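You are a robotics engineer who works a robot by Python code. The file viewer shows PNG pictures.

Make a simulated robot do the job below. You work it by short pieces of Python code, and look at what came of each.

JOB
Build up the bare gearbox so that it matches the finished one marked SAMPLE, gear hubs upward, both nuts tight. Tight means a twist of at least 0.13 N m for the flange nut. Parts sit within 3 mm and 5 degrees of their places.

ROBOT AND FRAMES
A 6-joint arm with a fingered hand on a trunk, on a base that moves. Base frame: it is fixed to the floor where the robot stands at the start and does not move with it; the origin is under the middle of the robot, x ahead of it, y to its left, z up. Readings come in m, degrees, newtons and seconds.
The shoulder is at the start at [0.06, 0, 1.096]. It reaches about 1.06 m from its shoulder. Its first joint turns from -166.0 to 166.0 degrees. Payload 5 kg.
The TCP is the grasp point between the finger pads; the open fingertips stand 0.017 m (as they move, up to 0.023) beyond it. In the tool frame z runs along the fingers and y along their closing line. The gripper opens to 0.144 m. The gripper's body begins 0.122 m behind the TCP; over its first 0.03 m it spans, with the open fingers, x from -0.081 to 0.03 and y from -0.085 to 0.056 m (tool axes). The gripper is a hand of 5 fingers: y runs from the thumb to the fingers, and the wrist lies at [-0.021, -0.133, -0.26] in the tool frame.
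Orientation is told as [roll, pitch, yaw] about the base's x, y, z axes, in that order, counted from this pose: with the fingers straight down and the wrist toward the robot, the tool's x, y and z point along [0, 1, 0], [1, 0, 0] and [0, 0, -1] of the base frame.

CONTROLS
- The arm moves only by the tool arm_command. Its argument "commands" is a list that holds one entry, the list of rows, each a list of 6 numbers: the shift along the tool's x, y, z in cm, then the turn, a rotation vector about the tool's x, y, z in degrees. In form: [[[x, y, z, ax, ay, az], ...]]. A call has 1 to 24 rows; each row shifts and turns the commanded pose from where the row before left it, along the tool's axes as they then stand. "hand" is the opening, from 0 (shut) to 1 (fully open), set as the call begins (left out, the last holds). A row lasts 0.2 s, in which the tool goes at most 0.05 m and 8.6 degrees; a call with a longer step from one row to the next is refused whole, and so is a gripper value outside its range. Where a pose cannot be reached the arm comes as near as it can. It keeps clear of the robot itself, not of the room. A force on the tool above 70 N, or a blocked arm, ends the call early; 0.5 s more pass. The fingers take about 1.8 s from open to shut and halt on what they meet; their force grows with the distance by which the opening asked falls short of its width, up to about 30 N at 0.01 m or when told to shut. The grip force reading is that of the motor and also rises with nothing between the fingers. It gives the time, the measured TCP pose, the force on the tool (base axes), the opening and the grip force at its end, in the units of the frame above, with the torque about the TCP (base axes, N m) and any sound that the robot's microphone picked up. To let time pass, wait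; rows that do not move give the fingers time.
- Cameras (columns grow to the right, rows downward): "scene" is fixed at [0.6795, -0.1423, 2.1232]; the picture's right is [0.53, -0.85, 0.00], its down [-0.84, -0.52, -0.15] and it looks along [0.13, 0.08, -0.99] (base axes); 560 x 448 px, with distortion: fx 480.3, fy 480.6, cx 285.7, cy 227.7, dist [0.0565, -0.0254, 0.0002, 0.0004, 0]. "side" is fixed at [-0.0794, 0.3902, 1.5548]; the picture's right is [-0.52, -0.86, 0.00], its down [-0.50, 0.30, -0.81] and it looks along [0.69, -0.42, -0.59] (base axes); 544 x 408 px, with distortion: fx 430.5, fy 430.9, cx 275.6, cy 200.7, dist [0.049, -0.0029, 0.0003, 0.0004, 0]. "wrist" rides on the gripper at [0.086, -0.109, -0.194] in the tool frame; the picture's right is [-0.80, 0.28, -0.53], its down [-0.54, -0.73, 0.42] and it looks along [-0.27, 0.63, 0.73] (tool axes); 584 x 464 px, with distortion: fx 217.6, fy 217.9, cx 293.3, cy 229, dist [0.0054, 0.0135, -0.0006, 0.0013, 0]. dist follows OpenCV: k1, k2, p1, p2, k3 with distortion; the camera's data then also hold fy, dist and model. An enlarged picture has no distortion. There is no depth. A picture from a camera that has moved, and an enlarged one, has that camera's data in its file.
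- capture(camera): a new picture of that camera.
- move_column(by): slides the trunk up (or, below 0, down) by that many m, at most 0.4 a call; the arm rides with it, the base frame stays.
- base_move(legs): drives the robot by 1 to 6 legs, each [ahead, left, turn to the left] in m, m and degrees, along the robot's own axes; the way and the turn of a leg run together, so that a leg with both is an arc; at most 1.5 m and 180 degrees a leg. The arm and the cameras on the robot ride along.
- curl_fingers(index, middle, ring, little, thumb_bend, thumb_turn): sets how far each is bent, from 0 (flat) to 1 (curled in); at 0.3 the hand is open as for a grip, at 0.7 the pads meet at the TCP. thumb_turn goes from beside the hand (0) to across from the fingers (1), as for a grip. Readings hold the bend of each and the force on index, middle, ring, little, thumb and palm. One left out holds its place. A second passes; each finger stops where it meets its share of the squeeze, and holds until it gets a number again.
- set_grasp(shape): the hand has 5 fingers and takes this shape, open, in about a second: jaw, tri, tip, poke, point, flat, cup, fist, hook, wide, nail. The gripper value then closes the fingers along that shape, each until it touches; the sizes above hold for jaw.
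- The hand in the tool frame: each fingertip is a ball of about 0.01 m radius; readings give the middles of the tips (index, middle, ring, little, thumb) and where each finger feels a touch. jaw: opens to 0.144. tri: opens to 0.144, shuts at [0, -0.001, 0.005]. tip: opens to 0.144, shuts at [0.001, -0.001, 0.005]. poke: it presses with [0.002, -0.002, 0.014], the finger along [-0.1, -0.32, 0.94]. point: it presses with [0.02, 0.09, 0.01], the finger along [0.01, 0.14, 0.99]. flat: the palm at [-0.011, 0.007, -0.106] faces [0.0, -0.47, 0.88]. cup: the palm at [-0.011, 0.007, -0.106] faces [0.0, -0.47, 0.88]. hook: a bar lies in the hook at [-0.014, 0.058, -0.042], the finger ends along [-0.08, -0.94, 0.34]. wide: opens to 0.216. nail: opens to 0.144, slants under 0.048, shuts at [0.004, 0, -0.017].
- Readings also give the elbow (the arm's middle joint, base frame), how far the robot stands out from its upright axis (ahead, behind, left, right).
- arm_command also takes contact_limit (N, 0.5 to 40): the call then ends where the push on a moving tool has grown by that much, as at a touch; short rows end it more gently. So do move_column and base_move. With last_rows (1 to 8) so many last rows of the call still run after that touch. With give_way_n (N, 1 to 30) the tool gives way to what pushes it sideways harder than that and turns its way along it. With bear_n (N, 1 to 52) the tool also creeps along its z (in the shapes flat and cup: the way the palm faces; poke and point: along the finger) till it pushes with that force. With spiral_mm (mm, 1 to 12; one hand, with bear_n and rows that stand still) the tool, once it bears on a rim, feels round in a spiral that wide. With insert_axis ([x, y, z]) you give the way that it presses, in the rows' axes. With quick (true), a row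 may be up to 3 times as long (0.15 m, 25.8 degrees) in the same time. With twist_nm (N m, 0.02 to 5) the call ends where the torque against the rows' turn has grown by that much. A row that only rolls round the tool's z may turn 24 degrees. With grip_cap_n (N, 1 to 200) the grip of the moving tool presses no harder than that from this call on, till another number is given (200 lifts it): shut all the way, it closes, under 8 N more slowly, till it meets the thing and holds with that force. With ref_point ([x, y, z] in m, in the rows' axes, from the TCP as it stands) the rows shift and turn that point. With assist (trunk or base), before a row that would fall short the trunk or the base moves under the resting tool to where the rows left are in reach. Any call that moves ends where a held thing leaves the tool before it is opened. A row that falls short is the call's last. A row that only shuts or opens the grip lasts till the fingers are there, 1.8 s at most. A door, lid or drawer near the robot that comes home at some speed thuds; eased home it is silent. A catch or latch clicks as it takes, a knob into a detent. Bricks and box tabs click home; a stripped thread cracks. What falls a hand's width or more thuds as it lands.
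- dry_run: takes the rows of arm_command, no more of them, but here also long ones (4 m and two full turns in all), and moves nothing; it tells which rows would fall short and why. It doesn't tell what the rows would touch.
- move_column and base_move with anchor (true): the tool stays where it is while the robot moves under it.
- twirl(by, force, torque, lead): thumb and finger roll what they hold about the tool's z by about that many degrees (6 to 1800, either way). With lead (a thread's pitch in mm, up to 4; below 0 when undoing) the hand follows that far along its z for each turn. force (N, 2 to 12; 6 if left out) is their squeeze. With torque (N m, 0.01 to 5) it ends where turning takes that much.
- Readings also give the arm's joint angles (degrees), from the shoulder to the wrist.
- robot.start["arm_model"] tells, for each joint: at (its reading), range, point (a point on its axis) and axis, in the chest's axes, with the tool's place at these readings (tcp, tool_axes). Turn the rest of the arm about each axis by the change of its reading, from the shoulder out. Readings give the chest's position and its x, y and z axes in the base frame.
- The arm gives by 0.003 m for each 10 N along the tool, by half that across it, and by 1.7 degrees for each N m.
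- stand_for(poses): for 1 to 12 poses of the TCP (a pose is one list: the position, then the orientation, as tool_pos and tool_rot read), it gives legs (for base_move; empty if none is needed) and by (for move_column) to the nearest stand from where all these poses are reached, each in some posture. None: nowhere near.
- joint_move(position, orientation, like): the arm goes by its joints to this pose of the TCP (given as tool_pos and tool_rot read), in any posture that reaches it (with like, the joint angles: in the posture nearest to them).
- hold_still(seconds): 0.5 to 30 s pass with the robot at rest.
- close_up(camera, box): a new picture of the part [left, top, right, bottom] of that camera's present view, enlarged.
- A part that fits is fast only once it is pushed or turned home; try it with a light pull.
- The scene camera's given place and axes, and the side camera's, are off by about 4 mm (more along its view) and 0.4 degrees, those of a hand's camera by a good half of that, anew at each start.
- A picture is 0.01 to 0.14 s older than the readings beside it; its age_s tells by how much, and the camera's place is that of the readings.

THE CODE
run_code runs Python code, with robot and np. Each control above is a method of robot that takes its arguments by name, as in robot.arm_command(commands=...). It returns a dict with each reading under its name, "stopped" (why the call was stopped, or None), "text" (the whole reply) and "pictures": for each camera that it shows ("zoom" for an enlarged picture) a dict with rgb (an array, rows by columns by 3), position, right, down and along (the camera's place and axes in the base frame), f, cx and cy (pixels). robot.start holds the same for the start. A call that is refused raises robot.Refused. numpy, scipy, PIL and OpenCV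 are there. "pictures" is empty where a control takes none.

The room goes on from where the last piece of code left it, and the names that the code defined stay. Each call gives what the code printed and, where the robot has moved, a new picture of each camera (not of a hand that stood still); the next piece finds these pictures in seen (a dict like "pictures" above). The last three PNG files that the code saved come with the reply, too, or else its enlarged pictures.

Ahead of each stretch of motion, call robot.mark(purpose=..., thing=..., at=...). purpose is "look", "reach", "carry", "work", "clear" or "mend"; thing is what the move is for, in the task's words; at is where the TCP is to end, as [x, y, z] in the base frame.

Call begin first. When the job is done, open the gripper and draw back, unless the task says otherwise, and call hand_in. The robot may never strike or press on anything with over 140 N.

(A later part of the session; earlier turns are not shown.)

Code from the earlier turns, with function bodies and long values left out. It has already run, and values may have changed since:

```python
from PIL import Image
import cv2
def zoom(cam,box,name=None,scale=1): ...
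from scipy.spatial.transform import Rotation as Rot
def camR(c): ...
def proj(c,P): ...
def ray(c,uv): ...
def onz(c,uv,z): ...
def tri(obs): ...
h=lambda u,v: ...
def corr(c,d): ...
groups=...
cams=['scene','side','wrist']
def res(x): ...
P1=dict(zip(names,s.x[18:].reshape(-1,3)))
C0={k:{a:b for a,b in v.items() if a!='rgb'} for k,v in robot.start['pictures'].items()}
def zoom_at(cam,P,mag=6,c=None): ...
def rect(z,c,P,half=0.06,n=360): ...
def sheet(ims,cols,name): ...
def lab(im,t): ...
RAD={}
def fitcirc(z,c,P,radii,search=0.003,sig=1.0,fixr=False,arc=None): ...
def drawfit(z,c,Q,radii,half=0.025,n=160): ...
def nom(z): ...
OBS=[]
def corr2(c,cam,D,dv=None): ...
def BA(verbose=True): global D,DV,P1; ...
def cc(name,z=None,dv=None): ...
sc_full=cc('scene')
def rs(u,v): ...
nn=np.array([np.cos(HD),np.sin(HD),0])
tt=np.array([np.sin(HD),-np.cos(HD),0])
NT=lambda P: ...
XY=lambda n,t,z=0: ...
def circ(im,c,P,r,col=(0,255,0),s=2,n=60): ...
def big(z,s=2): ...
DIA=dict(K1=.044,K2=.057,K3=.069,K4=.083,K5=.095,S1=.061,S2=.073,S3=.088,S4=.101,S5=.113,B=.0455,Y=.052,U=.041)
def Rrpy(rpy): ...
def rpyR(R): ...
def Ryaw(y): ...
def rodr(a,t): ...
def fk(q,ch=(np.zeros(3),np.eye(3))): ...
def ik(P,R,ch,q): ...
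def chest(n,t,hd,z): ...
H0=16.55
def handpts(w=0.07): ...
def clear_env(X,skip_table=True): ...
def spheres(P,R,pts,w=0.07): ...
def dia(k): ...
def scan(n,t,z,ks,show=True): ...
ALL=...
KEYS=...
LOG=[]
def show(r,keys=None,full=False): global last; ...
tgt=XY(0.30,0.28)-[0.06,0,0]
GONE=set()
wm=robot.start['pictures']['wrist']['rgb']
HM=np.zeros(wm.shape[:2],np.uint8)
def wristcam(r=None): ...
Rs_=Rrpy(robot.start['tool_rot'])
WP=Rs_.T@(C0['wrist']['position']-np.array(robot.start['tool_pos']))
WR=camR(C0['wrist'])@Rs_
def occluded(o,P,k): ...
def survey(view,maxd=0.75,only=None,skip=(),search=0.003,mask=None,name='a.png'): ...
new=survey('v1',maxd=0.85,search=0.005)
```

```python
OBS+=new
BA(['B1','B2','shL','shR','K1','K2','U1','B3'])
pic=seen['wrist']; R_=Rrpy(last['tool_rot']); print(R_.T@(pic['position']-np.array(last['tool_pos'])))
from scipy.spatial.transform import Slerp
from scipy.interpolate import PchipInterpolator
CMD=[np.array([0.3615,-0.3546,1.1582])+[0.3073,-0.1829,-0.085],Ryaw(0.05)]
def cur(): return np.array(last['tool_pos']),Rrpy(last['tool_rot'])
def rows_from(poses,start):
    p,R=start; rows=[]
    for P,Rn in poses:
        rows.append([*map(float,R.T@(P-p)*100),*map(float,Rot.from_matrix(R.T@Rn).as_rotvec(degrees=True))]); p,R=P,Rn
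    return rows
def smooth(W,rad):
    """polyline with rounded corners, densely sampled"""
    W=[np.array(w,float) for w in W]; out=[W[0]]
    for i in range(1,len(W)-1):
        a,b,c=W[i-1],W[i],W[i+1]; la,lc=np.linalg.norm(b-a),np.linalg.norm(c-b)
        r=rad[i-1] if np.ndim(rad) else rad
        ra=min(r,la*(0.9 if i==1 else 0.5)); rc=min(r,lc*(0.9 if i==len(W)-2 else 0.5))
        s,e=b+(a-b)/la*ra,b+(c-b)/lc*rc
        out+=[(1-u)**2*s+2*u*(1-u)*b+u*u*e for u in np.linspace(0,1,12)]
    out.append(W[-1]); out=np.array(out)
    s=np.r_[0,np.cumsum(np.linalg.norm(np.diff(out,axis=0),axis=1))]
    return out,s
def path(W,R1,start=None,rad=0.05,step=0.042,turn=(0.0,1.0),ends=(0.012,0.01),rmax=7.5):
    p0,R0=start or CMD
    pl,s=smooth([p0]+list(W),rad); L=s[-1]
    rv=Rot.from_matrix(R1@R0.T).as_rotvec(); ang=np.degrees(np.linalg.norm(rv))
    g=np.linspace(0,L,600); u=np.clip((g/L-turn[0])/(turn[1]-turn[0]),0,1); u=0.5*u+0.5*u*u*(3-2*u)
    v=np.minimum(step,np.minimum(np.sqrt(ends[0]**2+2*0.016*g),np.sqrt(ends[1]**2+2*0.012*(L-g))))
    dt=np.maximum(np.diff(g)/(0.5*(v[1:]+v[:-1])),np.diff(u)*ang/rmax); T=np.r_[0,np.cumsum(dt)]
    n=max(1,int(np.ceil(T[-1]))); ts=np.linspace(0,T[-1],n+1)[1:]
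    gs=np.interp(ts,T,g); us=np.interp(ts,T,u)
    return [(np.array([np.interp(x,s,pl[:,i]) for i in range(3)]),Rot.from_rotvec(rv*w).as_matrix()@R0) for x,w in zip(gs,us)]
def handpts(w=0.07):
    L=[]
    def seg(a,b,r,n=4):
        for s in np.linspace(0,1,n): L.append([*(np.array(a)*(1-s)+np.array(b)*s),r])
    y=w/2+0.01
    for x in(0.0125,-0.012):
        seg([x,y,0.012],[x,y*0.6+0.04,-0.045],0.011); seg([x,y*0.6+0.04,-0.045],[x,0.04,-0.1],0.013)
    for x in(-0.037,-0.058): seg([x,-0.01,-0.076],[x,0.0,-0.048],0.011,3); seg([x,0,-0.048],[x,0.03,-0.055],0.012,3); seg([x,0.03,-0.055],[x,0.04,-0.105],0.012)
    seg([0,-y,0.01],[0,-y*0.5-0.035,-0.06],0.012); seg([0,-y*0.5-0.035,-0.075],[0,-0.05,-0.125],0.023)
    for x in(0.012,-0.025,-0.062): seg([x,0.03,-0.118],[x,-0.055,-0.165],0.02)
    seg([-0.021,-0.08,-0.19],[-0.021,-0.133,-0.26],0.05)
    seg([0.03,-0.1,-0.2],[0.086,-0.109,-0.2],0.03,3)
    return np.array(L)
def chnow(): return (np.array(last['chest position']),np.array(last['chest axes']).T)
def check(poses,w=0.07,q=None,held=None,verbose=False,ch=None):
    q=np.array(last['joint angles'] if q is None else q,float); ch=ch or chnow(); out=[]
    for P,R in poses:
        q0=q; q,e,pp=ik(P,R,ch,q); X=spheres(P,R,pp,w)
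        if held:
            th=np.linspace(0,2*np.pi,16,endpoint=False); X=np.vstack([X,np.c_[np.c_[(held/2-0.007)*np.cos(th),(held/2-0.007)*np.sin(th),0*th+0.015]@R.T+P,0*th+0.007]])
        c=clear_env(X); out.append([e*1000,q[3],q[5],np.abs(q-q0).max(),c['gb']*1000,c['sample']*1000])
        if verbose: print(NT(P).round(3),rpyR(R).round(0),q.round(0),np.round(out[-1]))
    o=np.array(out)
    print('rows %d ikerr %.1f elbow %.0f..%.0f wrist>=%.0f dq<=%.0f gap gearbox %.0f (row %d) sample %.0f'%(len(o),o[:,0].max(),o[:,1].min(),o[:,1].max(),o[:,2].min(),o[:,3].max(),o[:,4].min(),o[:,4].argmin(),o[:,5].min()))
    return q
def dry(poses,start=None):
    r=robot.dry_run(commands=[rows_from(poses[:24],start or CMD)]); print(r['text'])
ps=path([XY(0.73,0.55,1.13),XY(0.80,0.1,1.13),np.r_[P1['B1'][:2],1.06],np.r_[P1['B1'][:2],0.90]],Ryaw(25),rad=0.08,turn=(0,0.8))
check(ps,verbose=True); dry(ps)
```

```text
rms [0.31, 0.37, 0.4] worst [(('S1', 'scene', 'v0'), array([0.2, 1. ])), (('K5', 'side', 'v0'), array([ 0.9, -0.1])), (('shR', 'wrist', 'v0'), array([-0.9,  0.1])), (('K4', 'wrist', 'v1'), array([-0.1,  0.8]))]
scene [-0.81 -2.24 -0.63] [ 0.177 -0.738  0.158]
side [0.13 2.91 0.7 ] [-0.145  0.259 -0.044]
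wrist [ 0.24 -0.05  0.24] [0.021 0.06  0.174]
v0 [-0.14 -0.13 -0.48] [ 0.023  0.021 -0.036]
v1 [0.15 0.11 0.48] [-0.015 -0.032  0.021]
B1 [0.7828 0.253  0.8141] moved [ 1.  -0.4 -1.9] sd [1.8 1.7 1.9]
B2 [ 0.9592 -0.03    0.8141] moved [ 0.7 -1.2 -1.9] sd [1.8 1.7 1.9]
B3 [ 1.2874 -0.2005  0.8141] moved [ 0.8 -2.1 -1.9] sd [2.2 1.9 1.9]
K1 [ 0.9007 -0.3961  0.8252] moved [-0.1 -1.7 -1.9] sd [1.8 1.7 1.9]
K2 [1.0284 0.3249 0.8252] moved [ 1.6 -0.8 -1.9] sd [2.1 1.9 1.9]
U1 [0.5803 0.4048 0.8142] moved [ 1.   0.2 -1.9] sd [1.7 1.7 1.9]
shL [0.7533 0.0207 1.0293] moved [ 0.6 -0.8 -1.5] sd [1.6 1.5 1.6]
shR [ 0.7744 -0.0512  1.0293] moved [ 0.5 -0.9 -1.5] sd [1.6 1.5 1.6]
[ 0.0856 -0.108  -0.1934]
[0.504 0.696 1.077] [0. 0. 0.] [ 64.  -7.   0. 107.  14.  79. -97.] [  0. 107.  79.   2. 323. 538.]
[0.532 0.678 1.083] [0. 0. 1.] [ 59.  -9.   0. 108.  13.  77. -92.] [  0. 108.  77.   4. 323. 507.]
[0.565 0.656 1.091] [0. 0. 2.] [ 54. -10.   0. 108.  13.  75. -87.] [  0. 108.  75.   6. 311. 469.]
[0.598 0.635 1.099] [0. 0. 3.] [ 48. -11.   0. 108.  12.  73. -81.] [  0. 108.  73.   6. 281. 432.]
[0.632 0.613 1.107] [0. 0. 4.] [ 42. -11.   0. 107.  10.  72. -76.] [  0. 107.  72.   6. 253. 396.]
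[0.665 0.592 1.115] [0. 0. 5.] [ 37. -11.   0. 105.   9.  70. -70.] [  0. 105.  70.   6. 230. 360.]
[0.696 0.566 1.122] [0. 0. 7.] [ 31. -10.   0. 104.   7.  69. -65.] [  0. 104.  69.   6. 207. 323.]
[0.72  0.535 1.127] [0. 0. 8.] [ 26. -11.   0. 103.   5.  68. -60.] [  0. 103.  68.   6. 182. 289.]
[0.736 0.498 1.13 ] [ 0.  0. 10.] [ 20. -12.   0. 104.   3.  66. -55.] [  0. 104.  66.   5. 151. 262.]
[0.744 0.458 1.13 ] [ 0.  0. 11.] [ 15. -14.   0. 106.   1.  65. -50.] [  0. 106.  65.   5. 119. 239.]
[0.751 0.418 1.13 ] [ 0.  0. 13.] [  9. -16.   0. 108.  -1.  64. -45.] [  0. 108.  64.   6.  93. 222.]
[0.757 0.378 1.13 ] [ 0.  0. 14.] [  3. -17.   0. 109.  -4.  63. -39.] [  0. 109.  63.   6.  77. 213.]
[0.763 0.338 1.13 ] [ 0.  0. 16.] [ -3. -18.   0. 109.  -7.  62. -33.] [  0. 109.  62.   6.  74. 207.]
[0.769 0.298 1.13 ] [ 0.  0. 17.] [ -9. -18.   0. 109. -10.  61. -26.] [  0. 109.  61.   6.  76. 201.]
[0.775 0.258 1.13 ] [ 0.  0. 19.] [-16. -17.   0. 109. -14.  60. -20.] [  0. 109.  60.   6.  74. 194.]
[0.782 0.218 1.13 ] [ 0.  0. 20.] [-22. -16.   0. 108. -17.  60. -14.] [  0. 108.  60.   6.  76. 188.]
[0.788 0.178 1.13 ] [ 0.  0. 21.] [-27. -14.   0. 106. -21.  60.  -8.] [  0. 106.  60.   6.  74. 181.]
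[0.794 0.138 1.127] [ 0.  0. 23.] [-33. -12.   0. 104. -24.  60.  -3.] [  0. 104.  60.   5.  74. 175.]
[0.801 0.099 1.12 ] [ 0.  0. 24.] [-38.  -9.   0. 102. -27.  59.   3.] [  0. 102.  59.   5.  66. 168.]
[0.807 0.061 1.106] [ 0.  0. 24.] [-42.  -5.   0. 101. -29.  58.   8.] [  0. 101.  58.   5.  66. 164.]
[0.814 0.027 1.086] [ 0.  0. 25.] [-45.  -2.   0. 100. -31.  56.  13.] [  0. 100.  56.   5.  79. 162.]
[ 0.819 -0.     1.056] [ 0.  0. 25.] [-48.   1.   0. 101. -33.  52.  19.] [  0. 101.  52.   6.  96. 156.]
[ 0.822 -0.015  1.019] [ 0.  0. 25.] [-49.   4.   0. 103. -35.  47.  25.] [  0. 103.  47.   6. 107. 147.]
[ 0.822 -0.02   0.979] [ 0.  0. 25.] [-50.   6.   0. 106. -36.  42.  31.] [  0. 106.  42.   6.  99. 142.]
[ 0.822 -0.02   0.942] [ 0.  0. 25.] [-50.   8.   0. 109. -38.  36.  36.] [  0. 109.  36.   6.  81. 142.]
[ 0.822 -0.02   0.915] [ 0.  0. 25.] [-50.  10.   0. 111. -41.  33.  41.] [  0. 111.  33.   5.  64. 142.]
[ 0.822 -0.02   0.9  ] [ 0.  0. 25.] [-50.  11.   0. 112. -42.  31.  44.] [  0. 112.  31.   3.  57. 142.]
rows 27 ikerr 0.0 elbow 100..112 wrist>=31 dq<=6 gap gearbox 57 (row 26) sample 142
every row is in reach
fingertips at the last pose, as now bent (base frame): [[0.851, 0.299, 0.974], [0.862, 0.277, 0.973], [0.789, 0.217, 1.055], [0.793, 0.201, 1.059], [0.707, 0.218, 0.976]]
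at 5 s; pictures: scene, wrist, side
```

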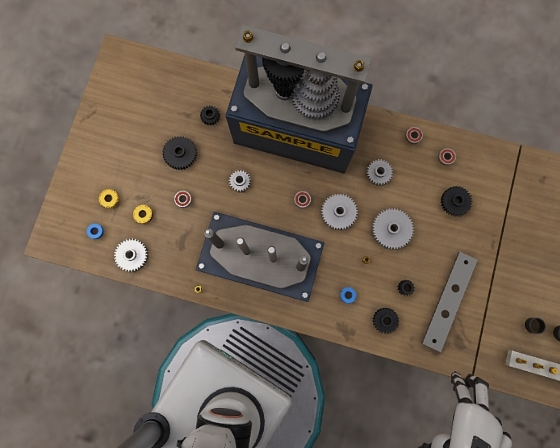

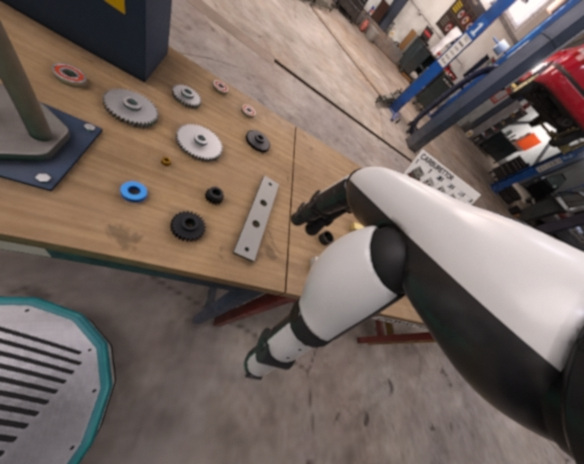

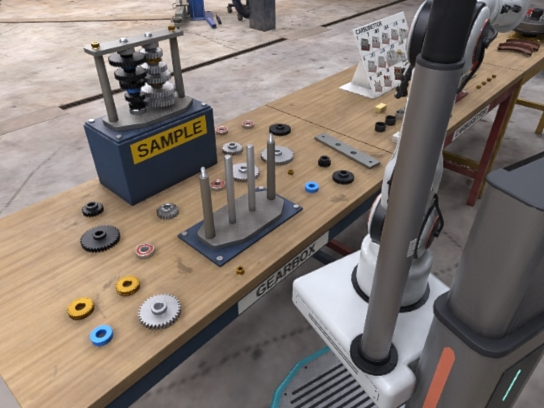

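```python
def run(poses,quiet=False,**kw):
    global CMD
    assert len(poses)<=24,len(poses)
    r=robot.arm_command(commands=[rows_from(poses,CMD)],**kw); show(r)
    p,R=cur()
    if r['stopped'] is None and not any(k in kw for k in('bear_n','give_way_n')): CMD=[poses[-1][0].copy(),poses[-1][1].copy()]
    else: CMD=[p,R]
    print('  off cmd mm',((p-poses[-1][0])*1000).round(1),'deg',Rot.from_matrix(R@poses[-1][1].T).as_rotvec(degrees=True).round(2),'tips',np.array(r['fingertips'])[[0,1,4]].tolist())
    return r
CMD=[np.array([0.6687,-0.5372,1.0729]),Rrpy([0.05,0.1,0.05])]
ps=path([XY(0.72,0.55,1.10),XY(0.785,0.17,1.10)],Ryaw(22),rad=0.08,ends=(0.012,0.02))
check(ps)
robot.mark(purpose='reach',thing='bearing',at=[0.783,0.253,0.826])
r=run(ps,hand=0.44); print(r['text'])
new=survey('v2',maxd=0.8)
```

```text
rows 17 ikerr 0.0 elbow 107..114 wrist>=55 dq<=7 gap gearbox 44 (row 15) sample 184
clock 9.4 | tool_pos [0.7995, 0.0603, 1.1016] | tool_rot [-0.2, -0.2, 21.7] | ft_force [0.2, 0.0, -0.8] | moment [0.02, 0.01, 0.03] | gripper_width 0.0621 | gripper_force 0.0 | finger forces [0.1, 0.0, 0.1, 0.0, 0.0, 0.0] | joint angles [-28.7, -14.5, 0.0, 110.3, -20.6, 55.3, -5.1] | chest position [0.3063, -0.1827, 1.0107] | stopped None ["joints allow a turn about the tool's z of: [120.0, -120.0]"]
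  off cmd mm [-1.4 -0.4  1.6] deg [-0.11 -0.26 -0.3 ] tips [[0.0132, 0.0418, 0.0059], [-0.0124, 0.0417, 0.0053], [-0.0002, -0.043, 0.0043]]
clock: 9.4
tool_pos: [0.7995, 0.0603, 1.1016]
tool_rot: [-0.2, -0.2, 21.7]
ft_force: [0.2, 0.0, -0.8]
moment: [0.02, 0.01, 0.03]
gripper_width: 0.0621
gripper_force: 0.0
shape: tri
bend: [0.52, 0.52, 0.95, 0.96, 0.53, 1.0]
finger forces: [0.1, 0.0, 0.1, 0.0, 0.0, 0.0]
fingertips: [[0.0132, 0.0418, 0.0059], [-0.0124, 0.0417, 0.0053], [-0.0343, -0.0101, -0.0776], [-0.0518, -0.0122, -0.0878], [-0.0002, -0.043, 0.0043]]
joint angles: [-28.7, -14.5, 0.0, 110.3, -20.6, 55.3, -5.1]
elbow: [0.321, -0.2075, 1.3629]
joints allow a turn about the tool's z of: [120.0, -120.0]
trunk travel left (down, up): [-0.42, 0.17]
robot x, y, heading: [0.3041, -0.1835, 0.1]
stands out: [0.589, 0.319, 0.319, 0.319]
chest position: [0.3063, -0.1827, 1.0107]
chest axes: [[1.0, 0.0016, -0.0003], [-0.0016, 1.0, -0.0008], [0.0003, 0.0008, 1.0]]
B1 [-1.7 -1.4]  | Y2 [-2.  -1.7]  | U2 [-0.6 -2.6]  | K5 [-2.2 -1.5]  | S1 [-1.7 -1.3]  | postL [-1.6 -1.2]  | postR [-0.9 -1.8]  | N1 [-1.5 -2. ]  | shR [-1.2 -1.3]  | bo1 [-1.4 -1.5]  | bo2 [-1.6 -1.9]  | bo4 [-0.9 -2.2]  | K2 [-1.8 -0.8]  |
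at 9 s; pictures: scene, wrist, side, a.png
```

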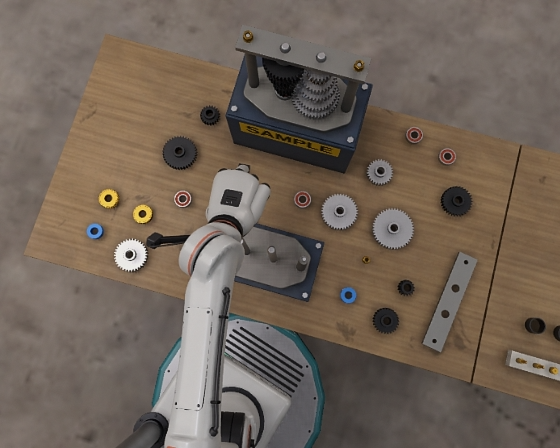

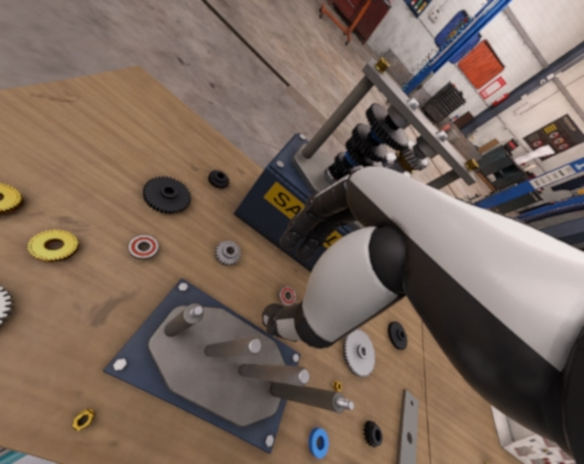

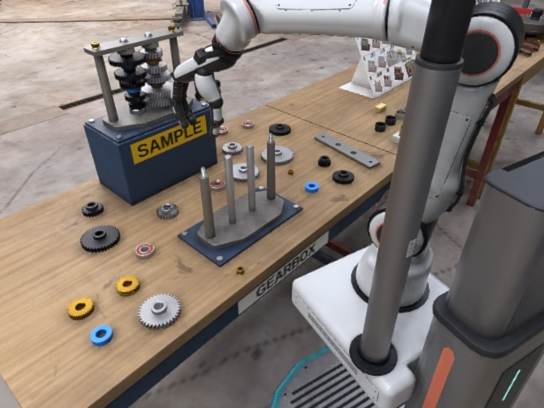

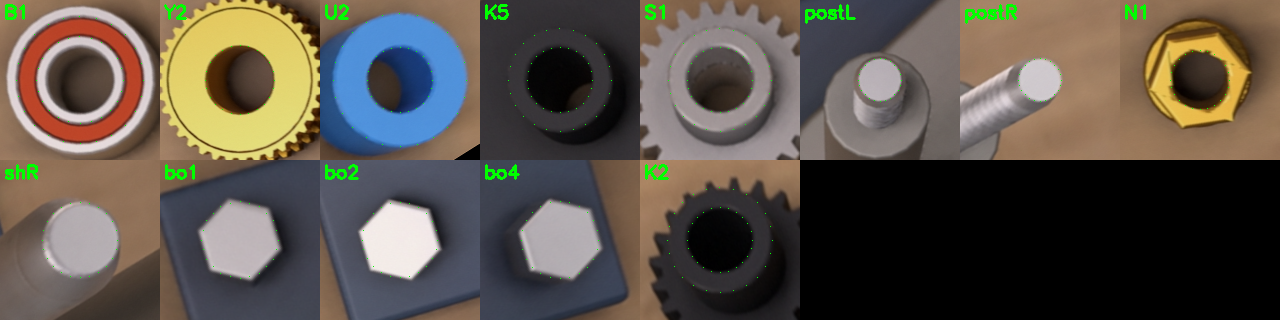

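```python
OBS+=new
new=survey('v2',only=['shL','N2','K3','K1'],mask=HM*0); OBS+=[o for o in new if o[0] in('shL',)]
BA(['B1','B2','shL','shR','K1','K2','U1','B3'])
pic=seen['wrist']; R_=Rrpy(last['tool_rot']); print(R_.T@(pic['position']-np.array(last['tool_pos'])), camR(pic)@R_)
def overlay_hand(cam,box,name,w=None):
    z=zoom(cam,box); c=cc(cam,z); im=big(z); P,R=cur()
    X=spheres(P,R,None,w or last['gripper_width'])
    for x in X:
        u=proj(c,x[:3])[0]*2+.5; rr=x[3]*c['f']*2/((x[:3]-c['position'])@c['along'])
        cv2.circle(im,(int(u[0]),int(u[1])),int(rr),(0,255,0),1)
    for t in last['fingertips']:
        u=proj(c,P+R@t)[0]*2+.5; cv2.circle(im,(int(u[0]),int(u[1])),3,(255,0,0),-1)
    Image.fromarray(im).save(name)
overlay_hand('side',[140,0,300,140],'b.png'); overlay_hand('scene',[130,150,290,290],'c.png')
zoom('side',[160,30,260,135],'a.png',2)
```

```text
shL [-1.5 -1.1]  | K1 [ 0.3 -3.5]  | 
rms [0.34, 0.39, 0.44] worst [(('S1', 'scene', 'v0'), array([0.1, 1.3])), (('K2', 'wrist', 'v2'), array([0.1, 1.1])), (('K5', 'side', 'v0'), array([1., 0.])), (('shR', 'wrist', 'v0'), array([-1. ,  0.1]))]
scene [-1.36 -2.9  -1.58] [ 0.176 -0.744  0.242]
side [0.32 0.16 0.7 ] [-0.146  0.256  0.037]
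wrist [ 1.2  -0.13  0.55] [0.069 0.007 0.173]
v0 [-0.19 -0.31 -0.49] [-0.03   0.022 -0.008]
v1 [-0.04  0.26  0.59] [-0.031 -0.021  0.066]
v2 [ 0.25  0.1  -0.08] [ 0.074  0.016 -0.068]
B1 [0.7816 0.2518 0.8155] moved [-1.1 -1.2  1.4] sd [1.5 1.4 1.7]
B2 [ 0.9581 -0.0305  0.8155] moved [-1.1 -0.5  1.4] sd [1.7 1.6 1.7]
B3 [ 1.286  -0.2002  0.8155] moved [-1.4  0.3  1.4] sd [2.1 1.9 1.7]
K1 [ 0.9003 -0.396   0.8266] moved [-0.5  0.1  1.4] sd [1.7 1.7 1.6]
K2 [1.0267 0.3239 0.8266] moved [-1.7 -1.   1.4] sd [1.7 1.6 1.6]
U1 [0.5792 0.403  0.8157] moved [-1.  -1.9  1.4] sd [1.3 1.3 1.6]
shL [0.7524 0.0198 1.0303] moved [-0.8 -0.8  1. ] sd [1.4 1.4 1.5]
shR [ 0.7737 -0.0519  1.0302] moved [-0.7 -0.7  0.9] sd [1.5 1.4 1.5]
[ 0.0862 -0.108  -0.1939] [[-0.7948  0.2854 -0.5355]
 [-0.5446 -0.7247  0.422 ]
 [-0.2677  0.6271  0.7315]]
at 9 s; pictures: b.png, c.png, a.png
```

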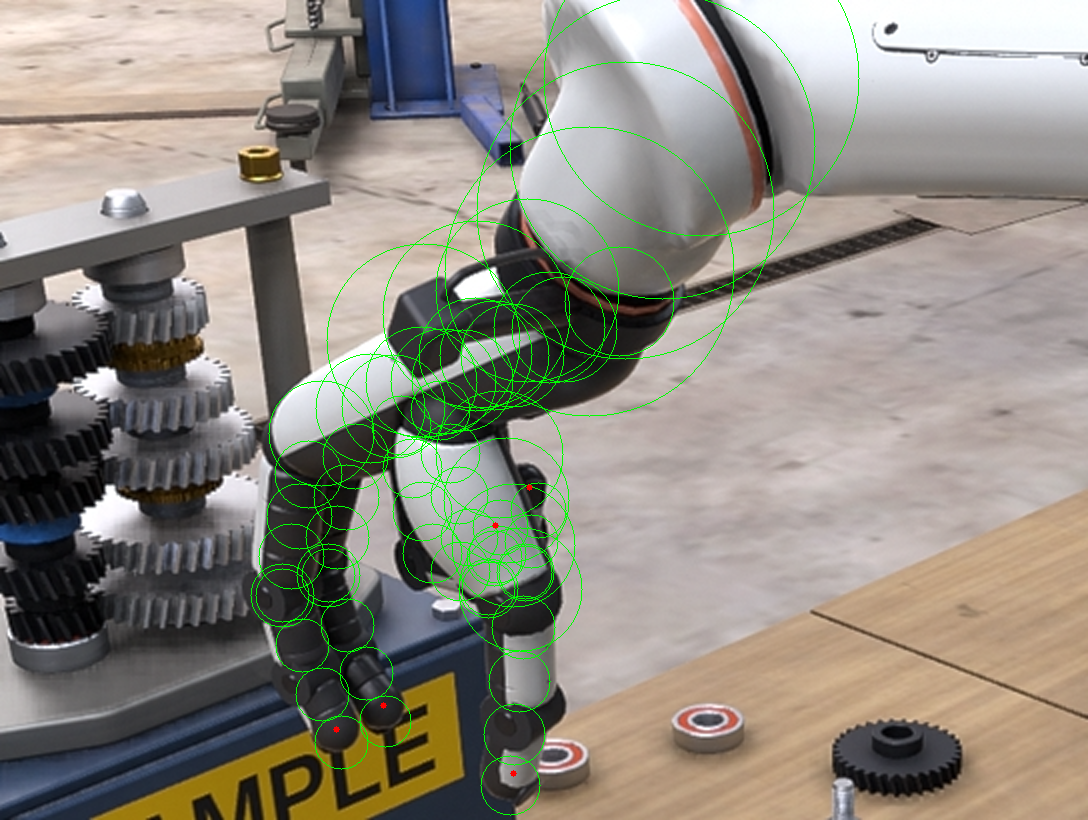

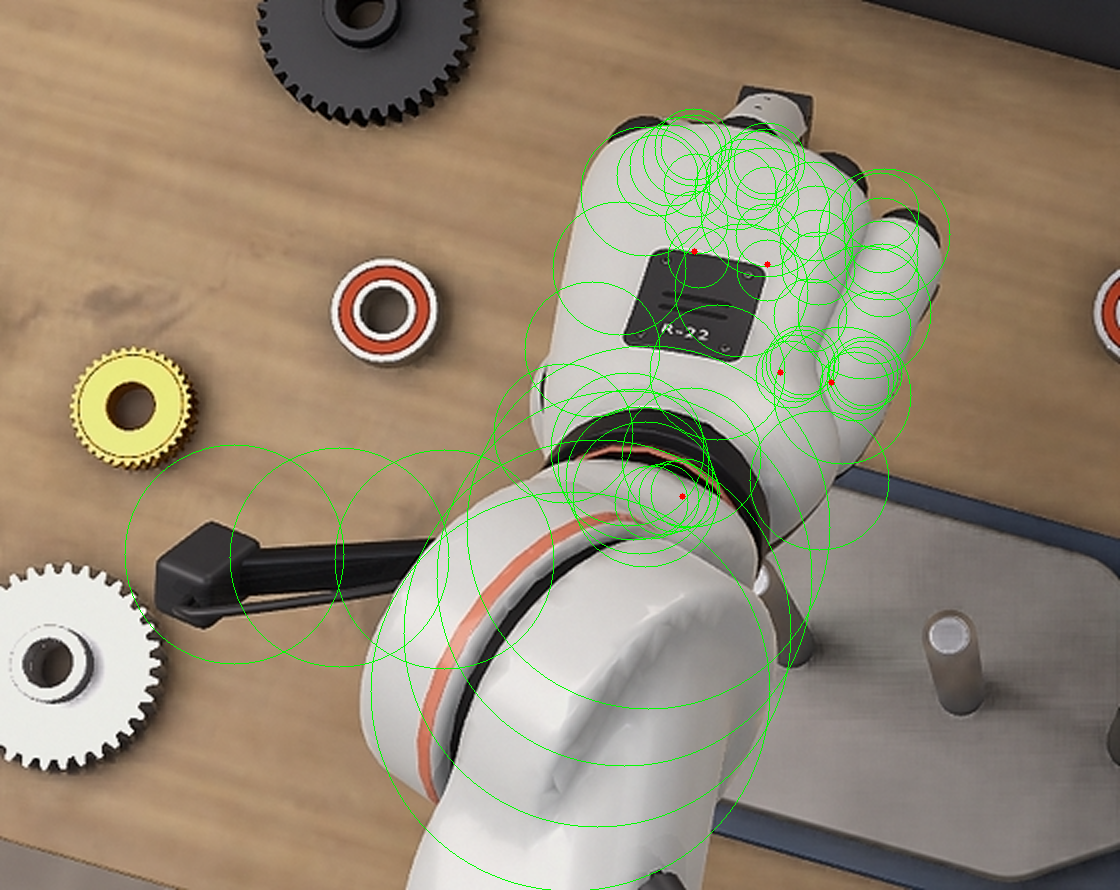

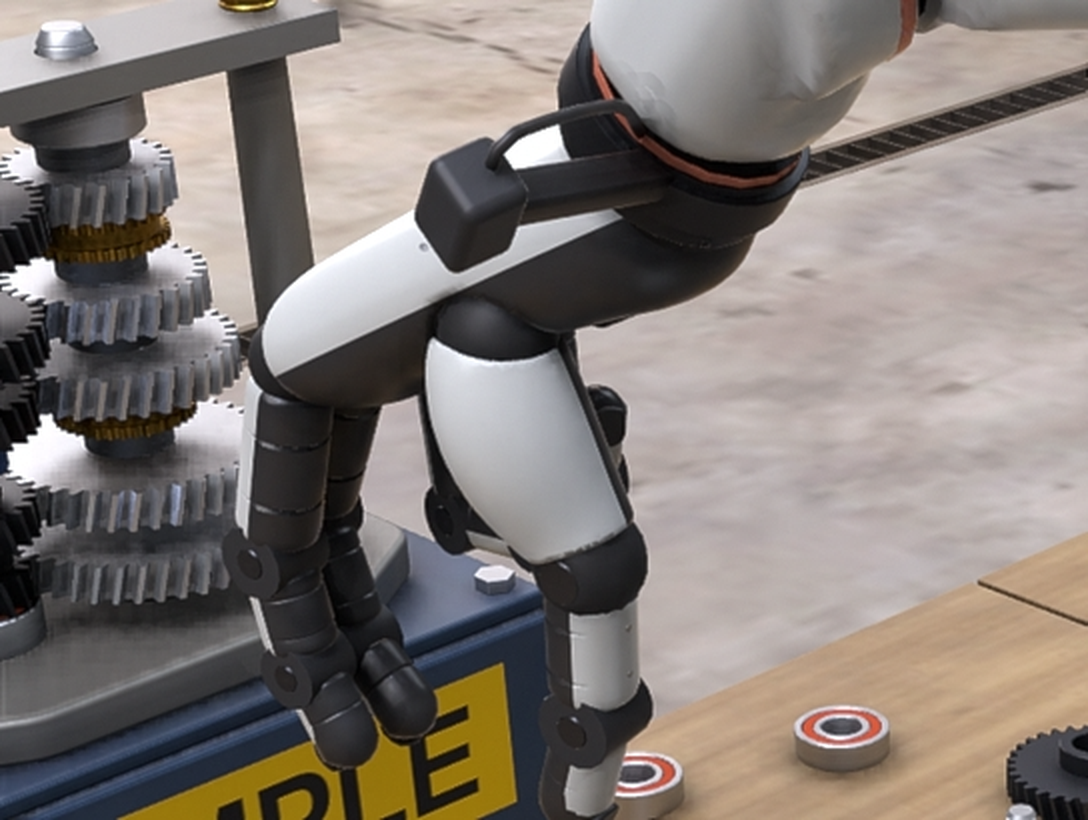

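```python
def virt(cam,box,name):
    z=zoom(cam,box); c=cc(cam,z); im=big(z); P,R=cur()
    for zz in np.arange(0.02,-0.121,-0.02):
        circ(im,c,P+R@[0,0,zz],0.01,(0,255,0) if abs(zz+0.1)>1e-6 else (255,0,0),n=40)
    Image.fromarray(im).save(name)
virt('side',[150,35,270,135],'a.png'); virt('wrist',[230,140,480,380],'b.png')
```

```text
at 9 s; pictures: a.png, b.png
```

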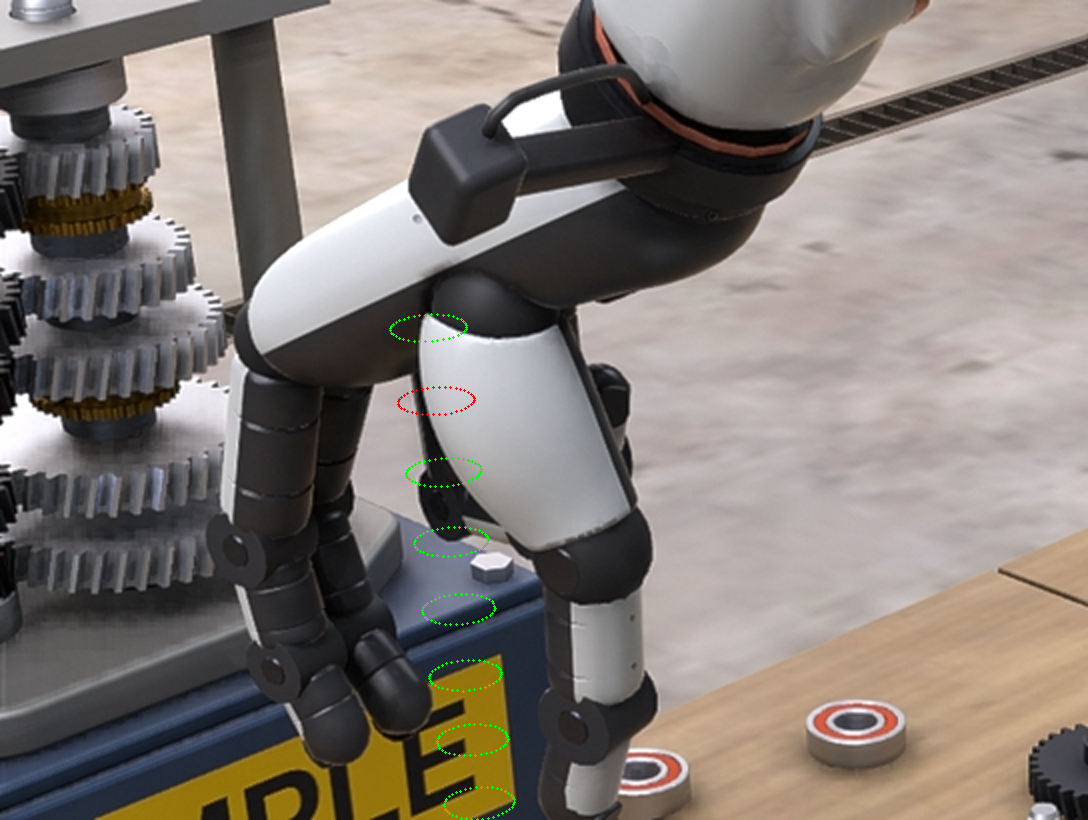

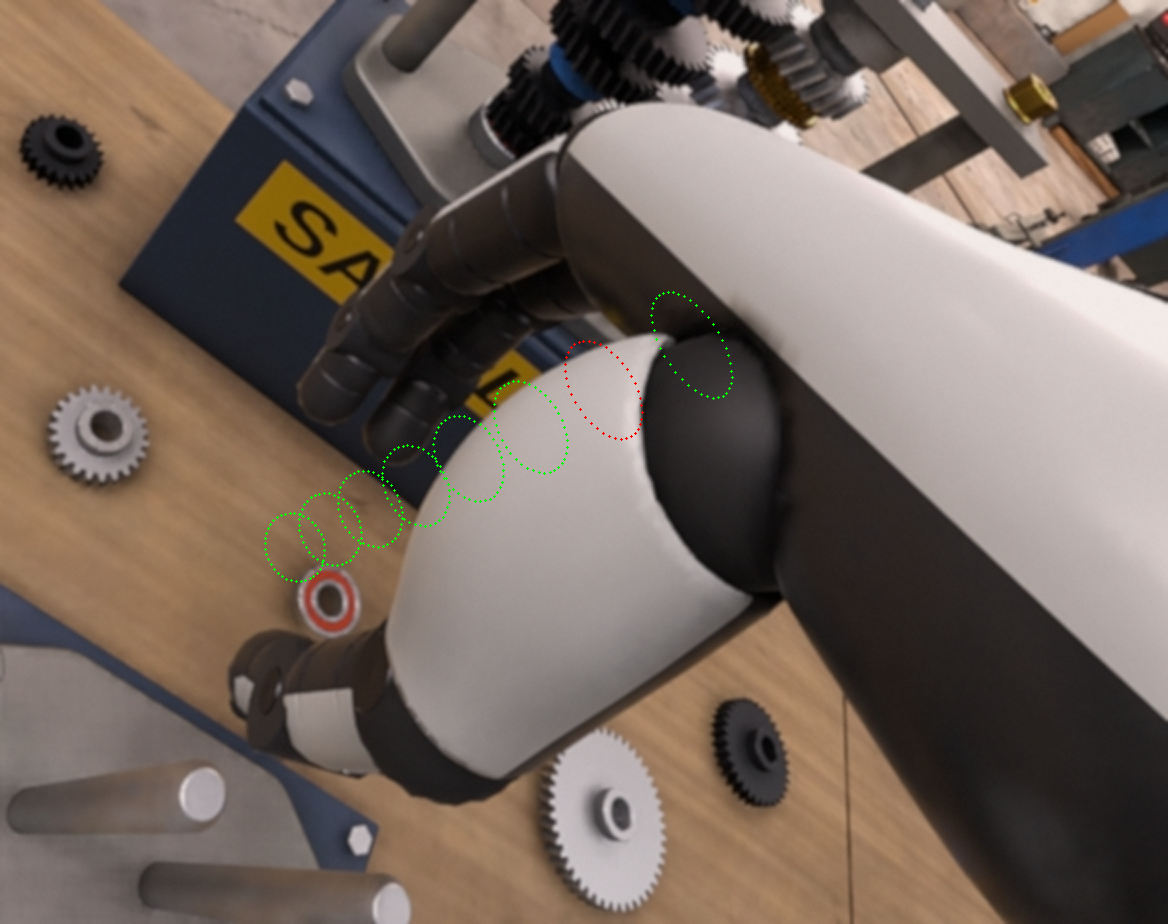

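```python
def sync(frac=1.0):
    """take the resting reading as the commanded pose"""
    global CMD
    p,R=cur(); CMD=[CMD[0]+frac*(p-CMD[0]),Rot.from_rotvec(frac*Rot.from_matrix(R@CMD[1].T).as_rotvec()).as_matrix()@CMD[1]]
sync(0.7)
B=P1['B1']
ps=path([np.r_[B[:2],1.09],np.r_[B[:2],0.85]],Ryaw(28),rad=0.1,ends=(0.02,0.008),turn=(0,0.7))
check(ps)
r=run(ps)
HM2=HM.copy(); HM2[:,:]=0
cv2.fillPoly(HM2,[np.array([[315,185],[345,160],[400,160],[584,225],[584,464],[380,464],[330,360],[260,335],[260,300],[300,295],[310,255],[280,255],[275,235]])],1); HM=HM2
new=survey('v3',maxd=0.6)
def tcpview(name='b.png',P=None,rads=(),box=[215,195,365,345]):
    z=zoom('wrist',box); c=cc('wrist',z); im=big(z); p,R=cur()
    if P is not None:
        for r_ in rads: circ(im,c,P,r_)
    for t in np.array(last['fingertips'])[[0,1,4]]:
        u=proj(c,p+R@t)[0]*2+.5; cv2.circle(im,(int(u[0]),int(u[1])),3,(255,0,0),-1)
    Image.fromarray(im).save(name); return z
tcpview(P=B,rads=(0.0106,0.0228));
```

```text
rows 11 ikerr 0.1 elbow 101..115 wrist>=22 dq<=7 gap gearbox 38 (row 10) sample 141
clock 12.2 | tool_pos [0.7825, 0.2552, 0.848] | tool_rot [-0.1, -0.1, 28.2] | ft_force [-0.3, -0.3, -0.1] | moment [0.01, 0.01, 0.04] | gripper_width 0.0621 | gripper_force 0.1 | finger forces [0.0, 0.1, 0.1, 0.1, 0.0, 0.0] | joint angles [-48.9, 14.9, 0.0, 115.0, -46.1, 22.3, 50.0] | chest position [0.3074, -0.182, 1.0102] | stopped None ["joints allow a turn about the tool's z of: [200.0, 0.0]"]
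  off cmd mm [ 0.9  3.4 -2. ] deg [-0.04 -0.14  0.2 ] tips [[0.0132, 0.0418, 0.0059], [-0.0124, 0.0417, 0.0053], [-0.0002, -0.043, 0.0043]]
B1 [-1.1 -3.8] BAD | Y1 [-0.4 -0.3]  | Y2 [-0.5 -0.3]  | K5 [-1.3 -0.3]  |
at 13 s; pictures: scene, wrist, side, a.png, b.png
```

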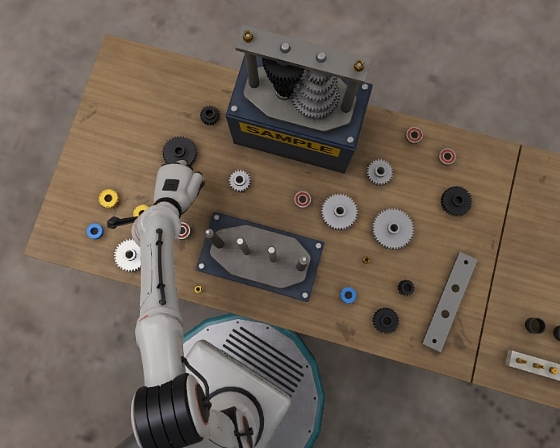

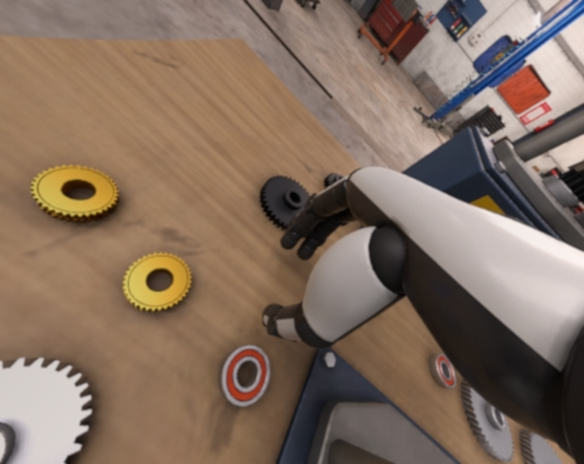

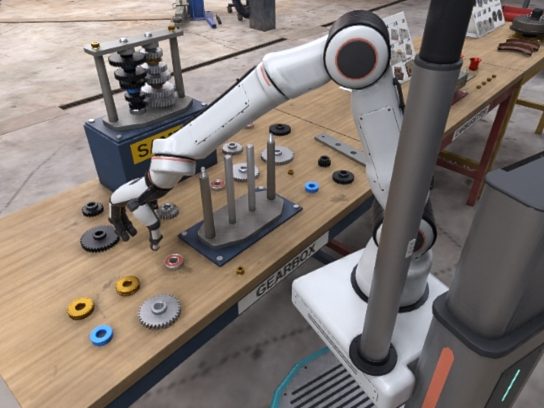

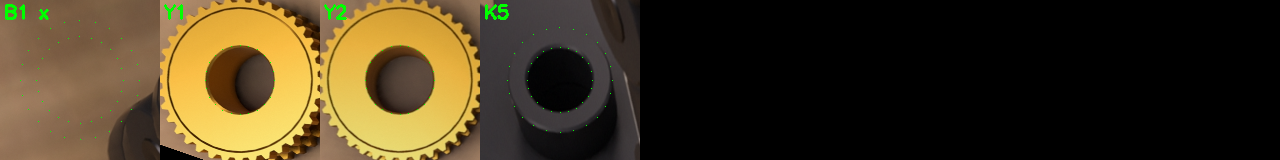

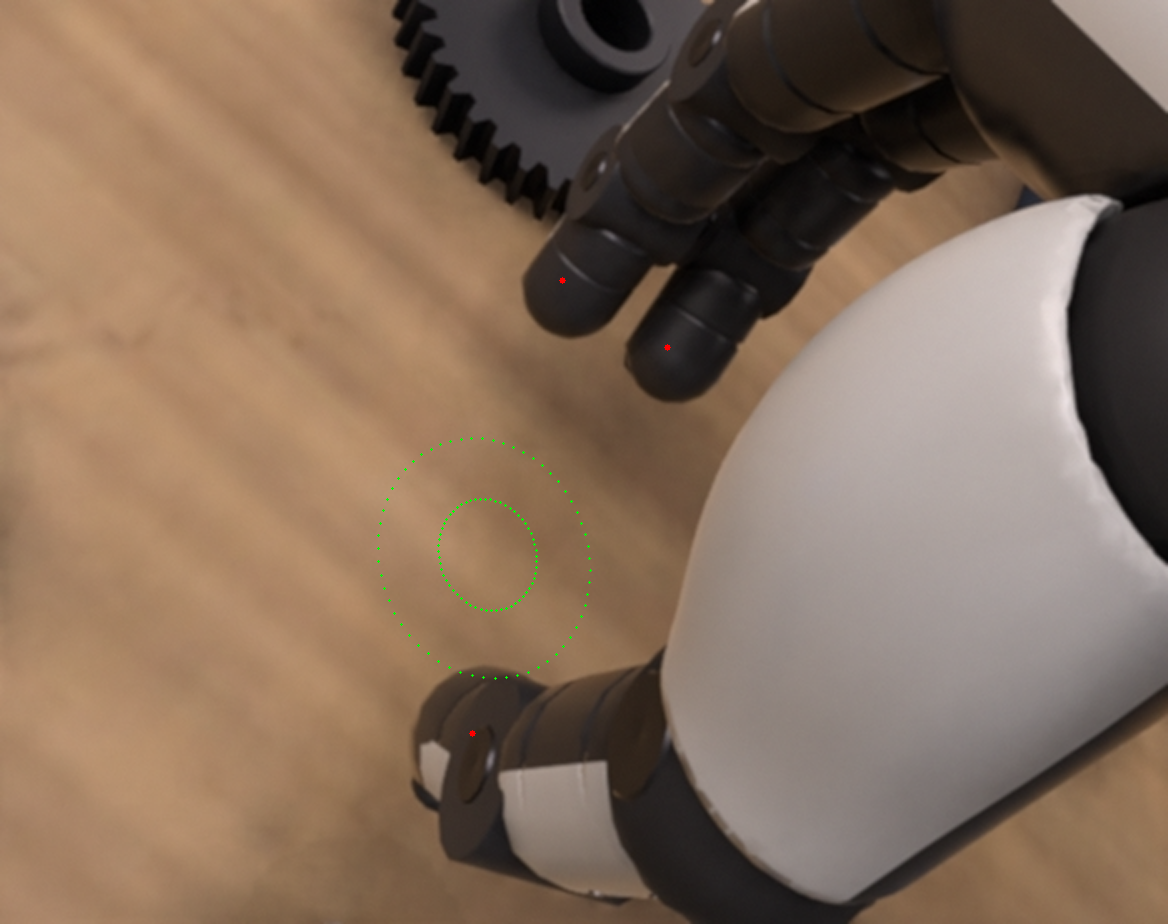

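```python
OBS+=[o for o in new if o[0] in('Y1','Y2')]
BA(['B1','shL','shR'])
print(LOG[-1]['text'])
old=P1['B1'].copy()
g=onz(cc('wrist',nom(seen['wrist'])),(246,375),old[2]); print(g,g-old)
def locate(k,g,cam='wrist',search=0.004,mag=4,fixr=False):
    c0=cc(cam,nom(robot.capture(camera=cam)['pictures'][cam])) if cam=='wrist' else cc(cam)
    z=zoom_at(cam,g,mag=mag if cam=='wrist' else 6,c=c0); c=cc(cam,z)
    Q,rr,sc=fitcirc(z,c,g,RAD[k],search=search,sig=1.5 if cam=='wrist' else 1,fixr=fixr)
    return Q,rr,sc,drawfit(z,c,Q,rr,0.03,240),z,c
ims=[]
for cam in cams:
    Q,rr,sc,im,_,_=locate('B1',g,cam); print(cam,Q,NT(Q),rr,sc); ims.append(lab(im,cam))
sheet(ims,3,'a.png')
a=robot.start['pictures']['side']['rgb'].astype(int); b=robot.capture(camera='side')['pictures']['side']['rgb'].astype(int)
Image.fromarray(np.clip(np.abs(a-b)*3,0,255).astype(np.uint8)).resize((1088,816)).save('b.png')
```

```text
rms [0.34, 0.39, 0.43] worst [(('S1', 'scene', 'v0'), array([0.1, 1.3])), (('K5', 'side', 'v0'), array([ 1.1, -0. ])), (('K2', 'wrist', 'v2'), array([0.1, 1. ])), (('B2', 'wrist', 'v1'), array([0.1, 1. ]))]
scene [-1.17 -2.94 -1.7 ] [ 0.171 -0.734  0.255]
side [ 0.43 -0.2   0.68] [-0.15   0.259  0.048]
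wrist [ 1.37 -0.16  0.61] [0.075 0.002 0.164]
v0 [-0.18 -0.35 -0.49] [-0.032  0.023 -0.009]
v1 [-0.04  0.28  0.59] [-0.029 -0.019  0.068]
v2 [ 0.11  0.04 -0.09] [ 0.07   0.025 -0.068]
v3 [0.13 0.08 0.01] [ 0.006 -0.012 -0.   ]
B1 [0.7815 0.2516 0.8157] moved [-0.1 -0.2  0.1] sd [1.4 1.4 1.6]
shL [0.7524 0.0197 1.0304] moved [-0.  -0.1  0.1] sd [1.4 1.4 1.5]
shR [ 0.7737 -0.052   1.0303] moved [-0.  -0.1  0.1] sd [1.4 1.4 1.5]
clock: 12.2
tool_pos: [0.7825, 0.2552, 0.848]
tool_rot: [-0.1, -0.1, 28.2]
ft_force: [-0.3, -0.3, -0.1]
moment: [0.01, 0.01, 0.04]
gripper_width: 0.0621
gripper_force: 0.1
shape: tri
bend: [0.52, 0.52, 0.95, 0.96, 0.53, 1.0]
finger forces: [0.0, 0.1, 0.1, 0.1, 0.0, 0.0]
fingertips: [[0.0132, 0.0418, 0.0059], [-0.0124, 0.0417, 0.0053], [-0.0343, -0.0101, -0.0776], [-0.0518, -0.0122, -0.0878], [-0.0002, -0.043, 0.0043]]
joint angles: [-48.9, 14.9, 0.0, 115.0, -46.1, 22.3, 50.0]
elbow: [0.4508, -0.0856, 1.3423]
joints allow a turn about the tool's z of: [200.0, 0.0]
trunk travel left (down, up): [-0.42, 0.17]
robot x, y, heading: [0.3041, -0.1835, 0.1]
stands out: [0.569, 0.319, 0.497, 0.319]
chest position: [0.3074, -0.182, 1.0102]
chest axes: [[1.0, 0.0015, -0.0006], [-0.0015, 1.0, -0.0015], [0.0006, 0.0015, 1.0]]
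[0.7043 0.2041 0.8157] [-0.0772 -0.0475  0.    ]
scene [0.706  0.2037 0.8157] [0.7348 0.0058 0.8157] [np.float64(0.013415018944671212), np.float64(0.020073214808524753)] 7.865843078707454
side [0.7059 0.2037 0.8157] [0.7347 0.0058 0.8157] [np.float64(0.013831681952294011), np.float64(0.019785406961038293)] 8.066142544538135
wrist [0.7059 0.2042 0.8157] [0.7348 0.0054 0.8157] [np.float64(0.01371331436980243), np.float64(0.019782899555973402)] 7.709775353957212
at 13 s; pictures: a.png, b.png
```

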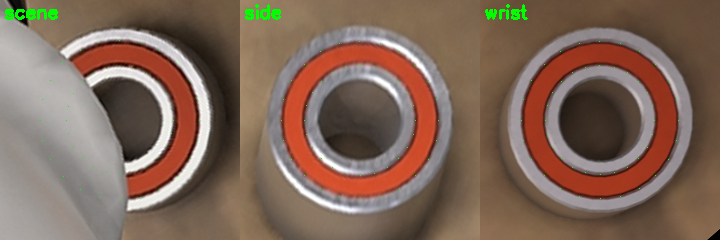

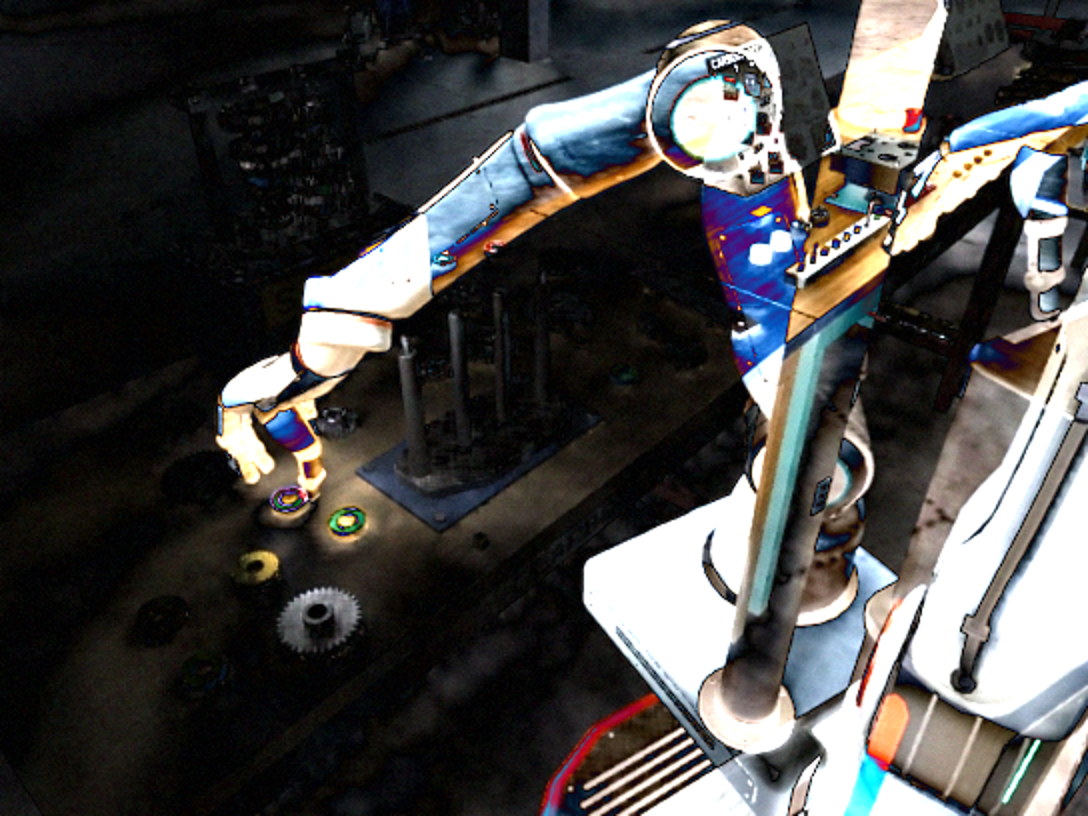

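```python
P1['B1']=np.array([0.7059,0.2040,P1['B1'][2]]); 
OBS=[(('B1old',)+o[1:] if o[0]=='B1' else o) for o in OBS]; P1['B1old']=old; groups[0]=['B1old','B2','B3','B4']
B=P1['B1']; sync()
for yw in (5,16,28,40):
    ps=path([np.r_[B[:2],0.86],np.r_[B[:2],0.819]],Ryaw(yw),rad=0.03); check(ps)
ps=path([np.r_[B[:2],0.856],np.r_[B[:2],0.838]],Ryaw(22),rad=0.025,ends=(0.012,0.006)); check(ps)
robot.mark(purpose='reach',thing='bearing',at=[0.706,0.204,0.819])
r=run(ps)
Q,rr,sc,im,_,_=locate('B1',B,search=0.002); print(Q,(Q-B)*1000,rr,sc)
tcpview(P=B,rads=(0.0106,0.0228));
```

```text
rows 5 ikerr 0.1 elbow 118..127 wrist>=24 dq<=11 gap gearbox 17 (row 3) sample 156
rows 5 ikerr 0.0 elbow 118..130 wrist>=23 dq<=9 gap gearbox 17 (row 4) sample 156
rows 5 ikerr 0.1 elbow 118..132 wrist>=19 dq<=10 gap gearbox 13 (row 4) sample 155
rows 5 ikerr 0.1 elbow 118..132 wrist>=8 dq<=7 gap gearbox 5 (row 4) sample 154
rows 5 ikerr 0.0 elbow 118..130 wrist>=23 dq<=7 gap gearbox 16 (row 3) sample 155
clock 13.9 | tool_pos [0.7052, 0.202, 0.8391] | tool_rot [0.1, -0.1, 22.0] | ft_force [0.2, 0.5, 0.7] | moment [-0.01, -0.02, -0.04] | gripper_width 0.0622 | gripper_force 0.1 | finger forces [0.0, 0.0, 0.1, 0.1, 0.0, 0.0] | joint angles [-54.6, 4.2, 0.0, 130.5, -63.9, 26.1, 75.6] | chest position [0.3072, -0.1821, 1.0102] | stopped None ["joints allow a turn about the tool's z of: [190.0, -10.0]"]
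  off cmd mm [-0.7 -2.   1.1] deg [ 0.13 -0.06  0.  ] tips [[0.0132, 0.0418, 0.0059], [-0.0124, 0.0417, 0.0053], [-0.0002, -0.043, 0.0043]]
[0.7061 0.2046 0.8157] [0.1685 0.5609 0.    ] [np.float64(0.013764797467129532), np.float64(0.019713428075241266)] 6.9659630214584185
at 14 s; pictures: scene, wrist, side, b.png
```

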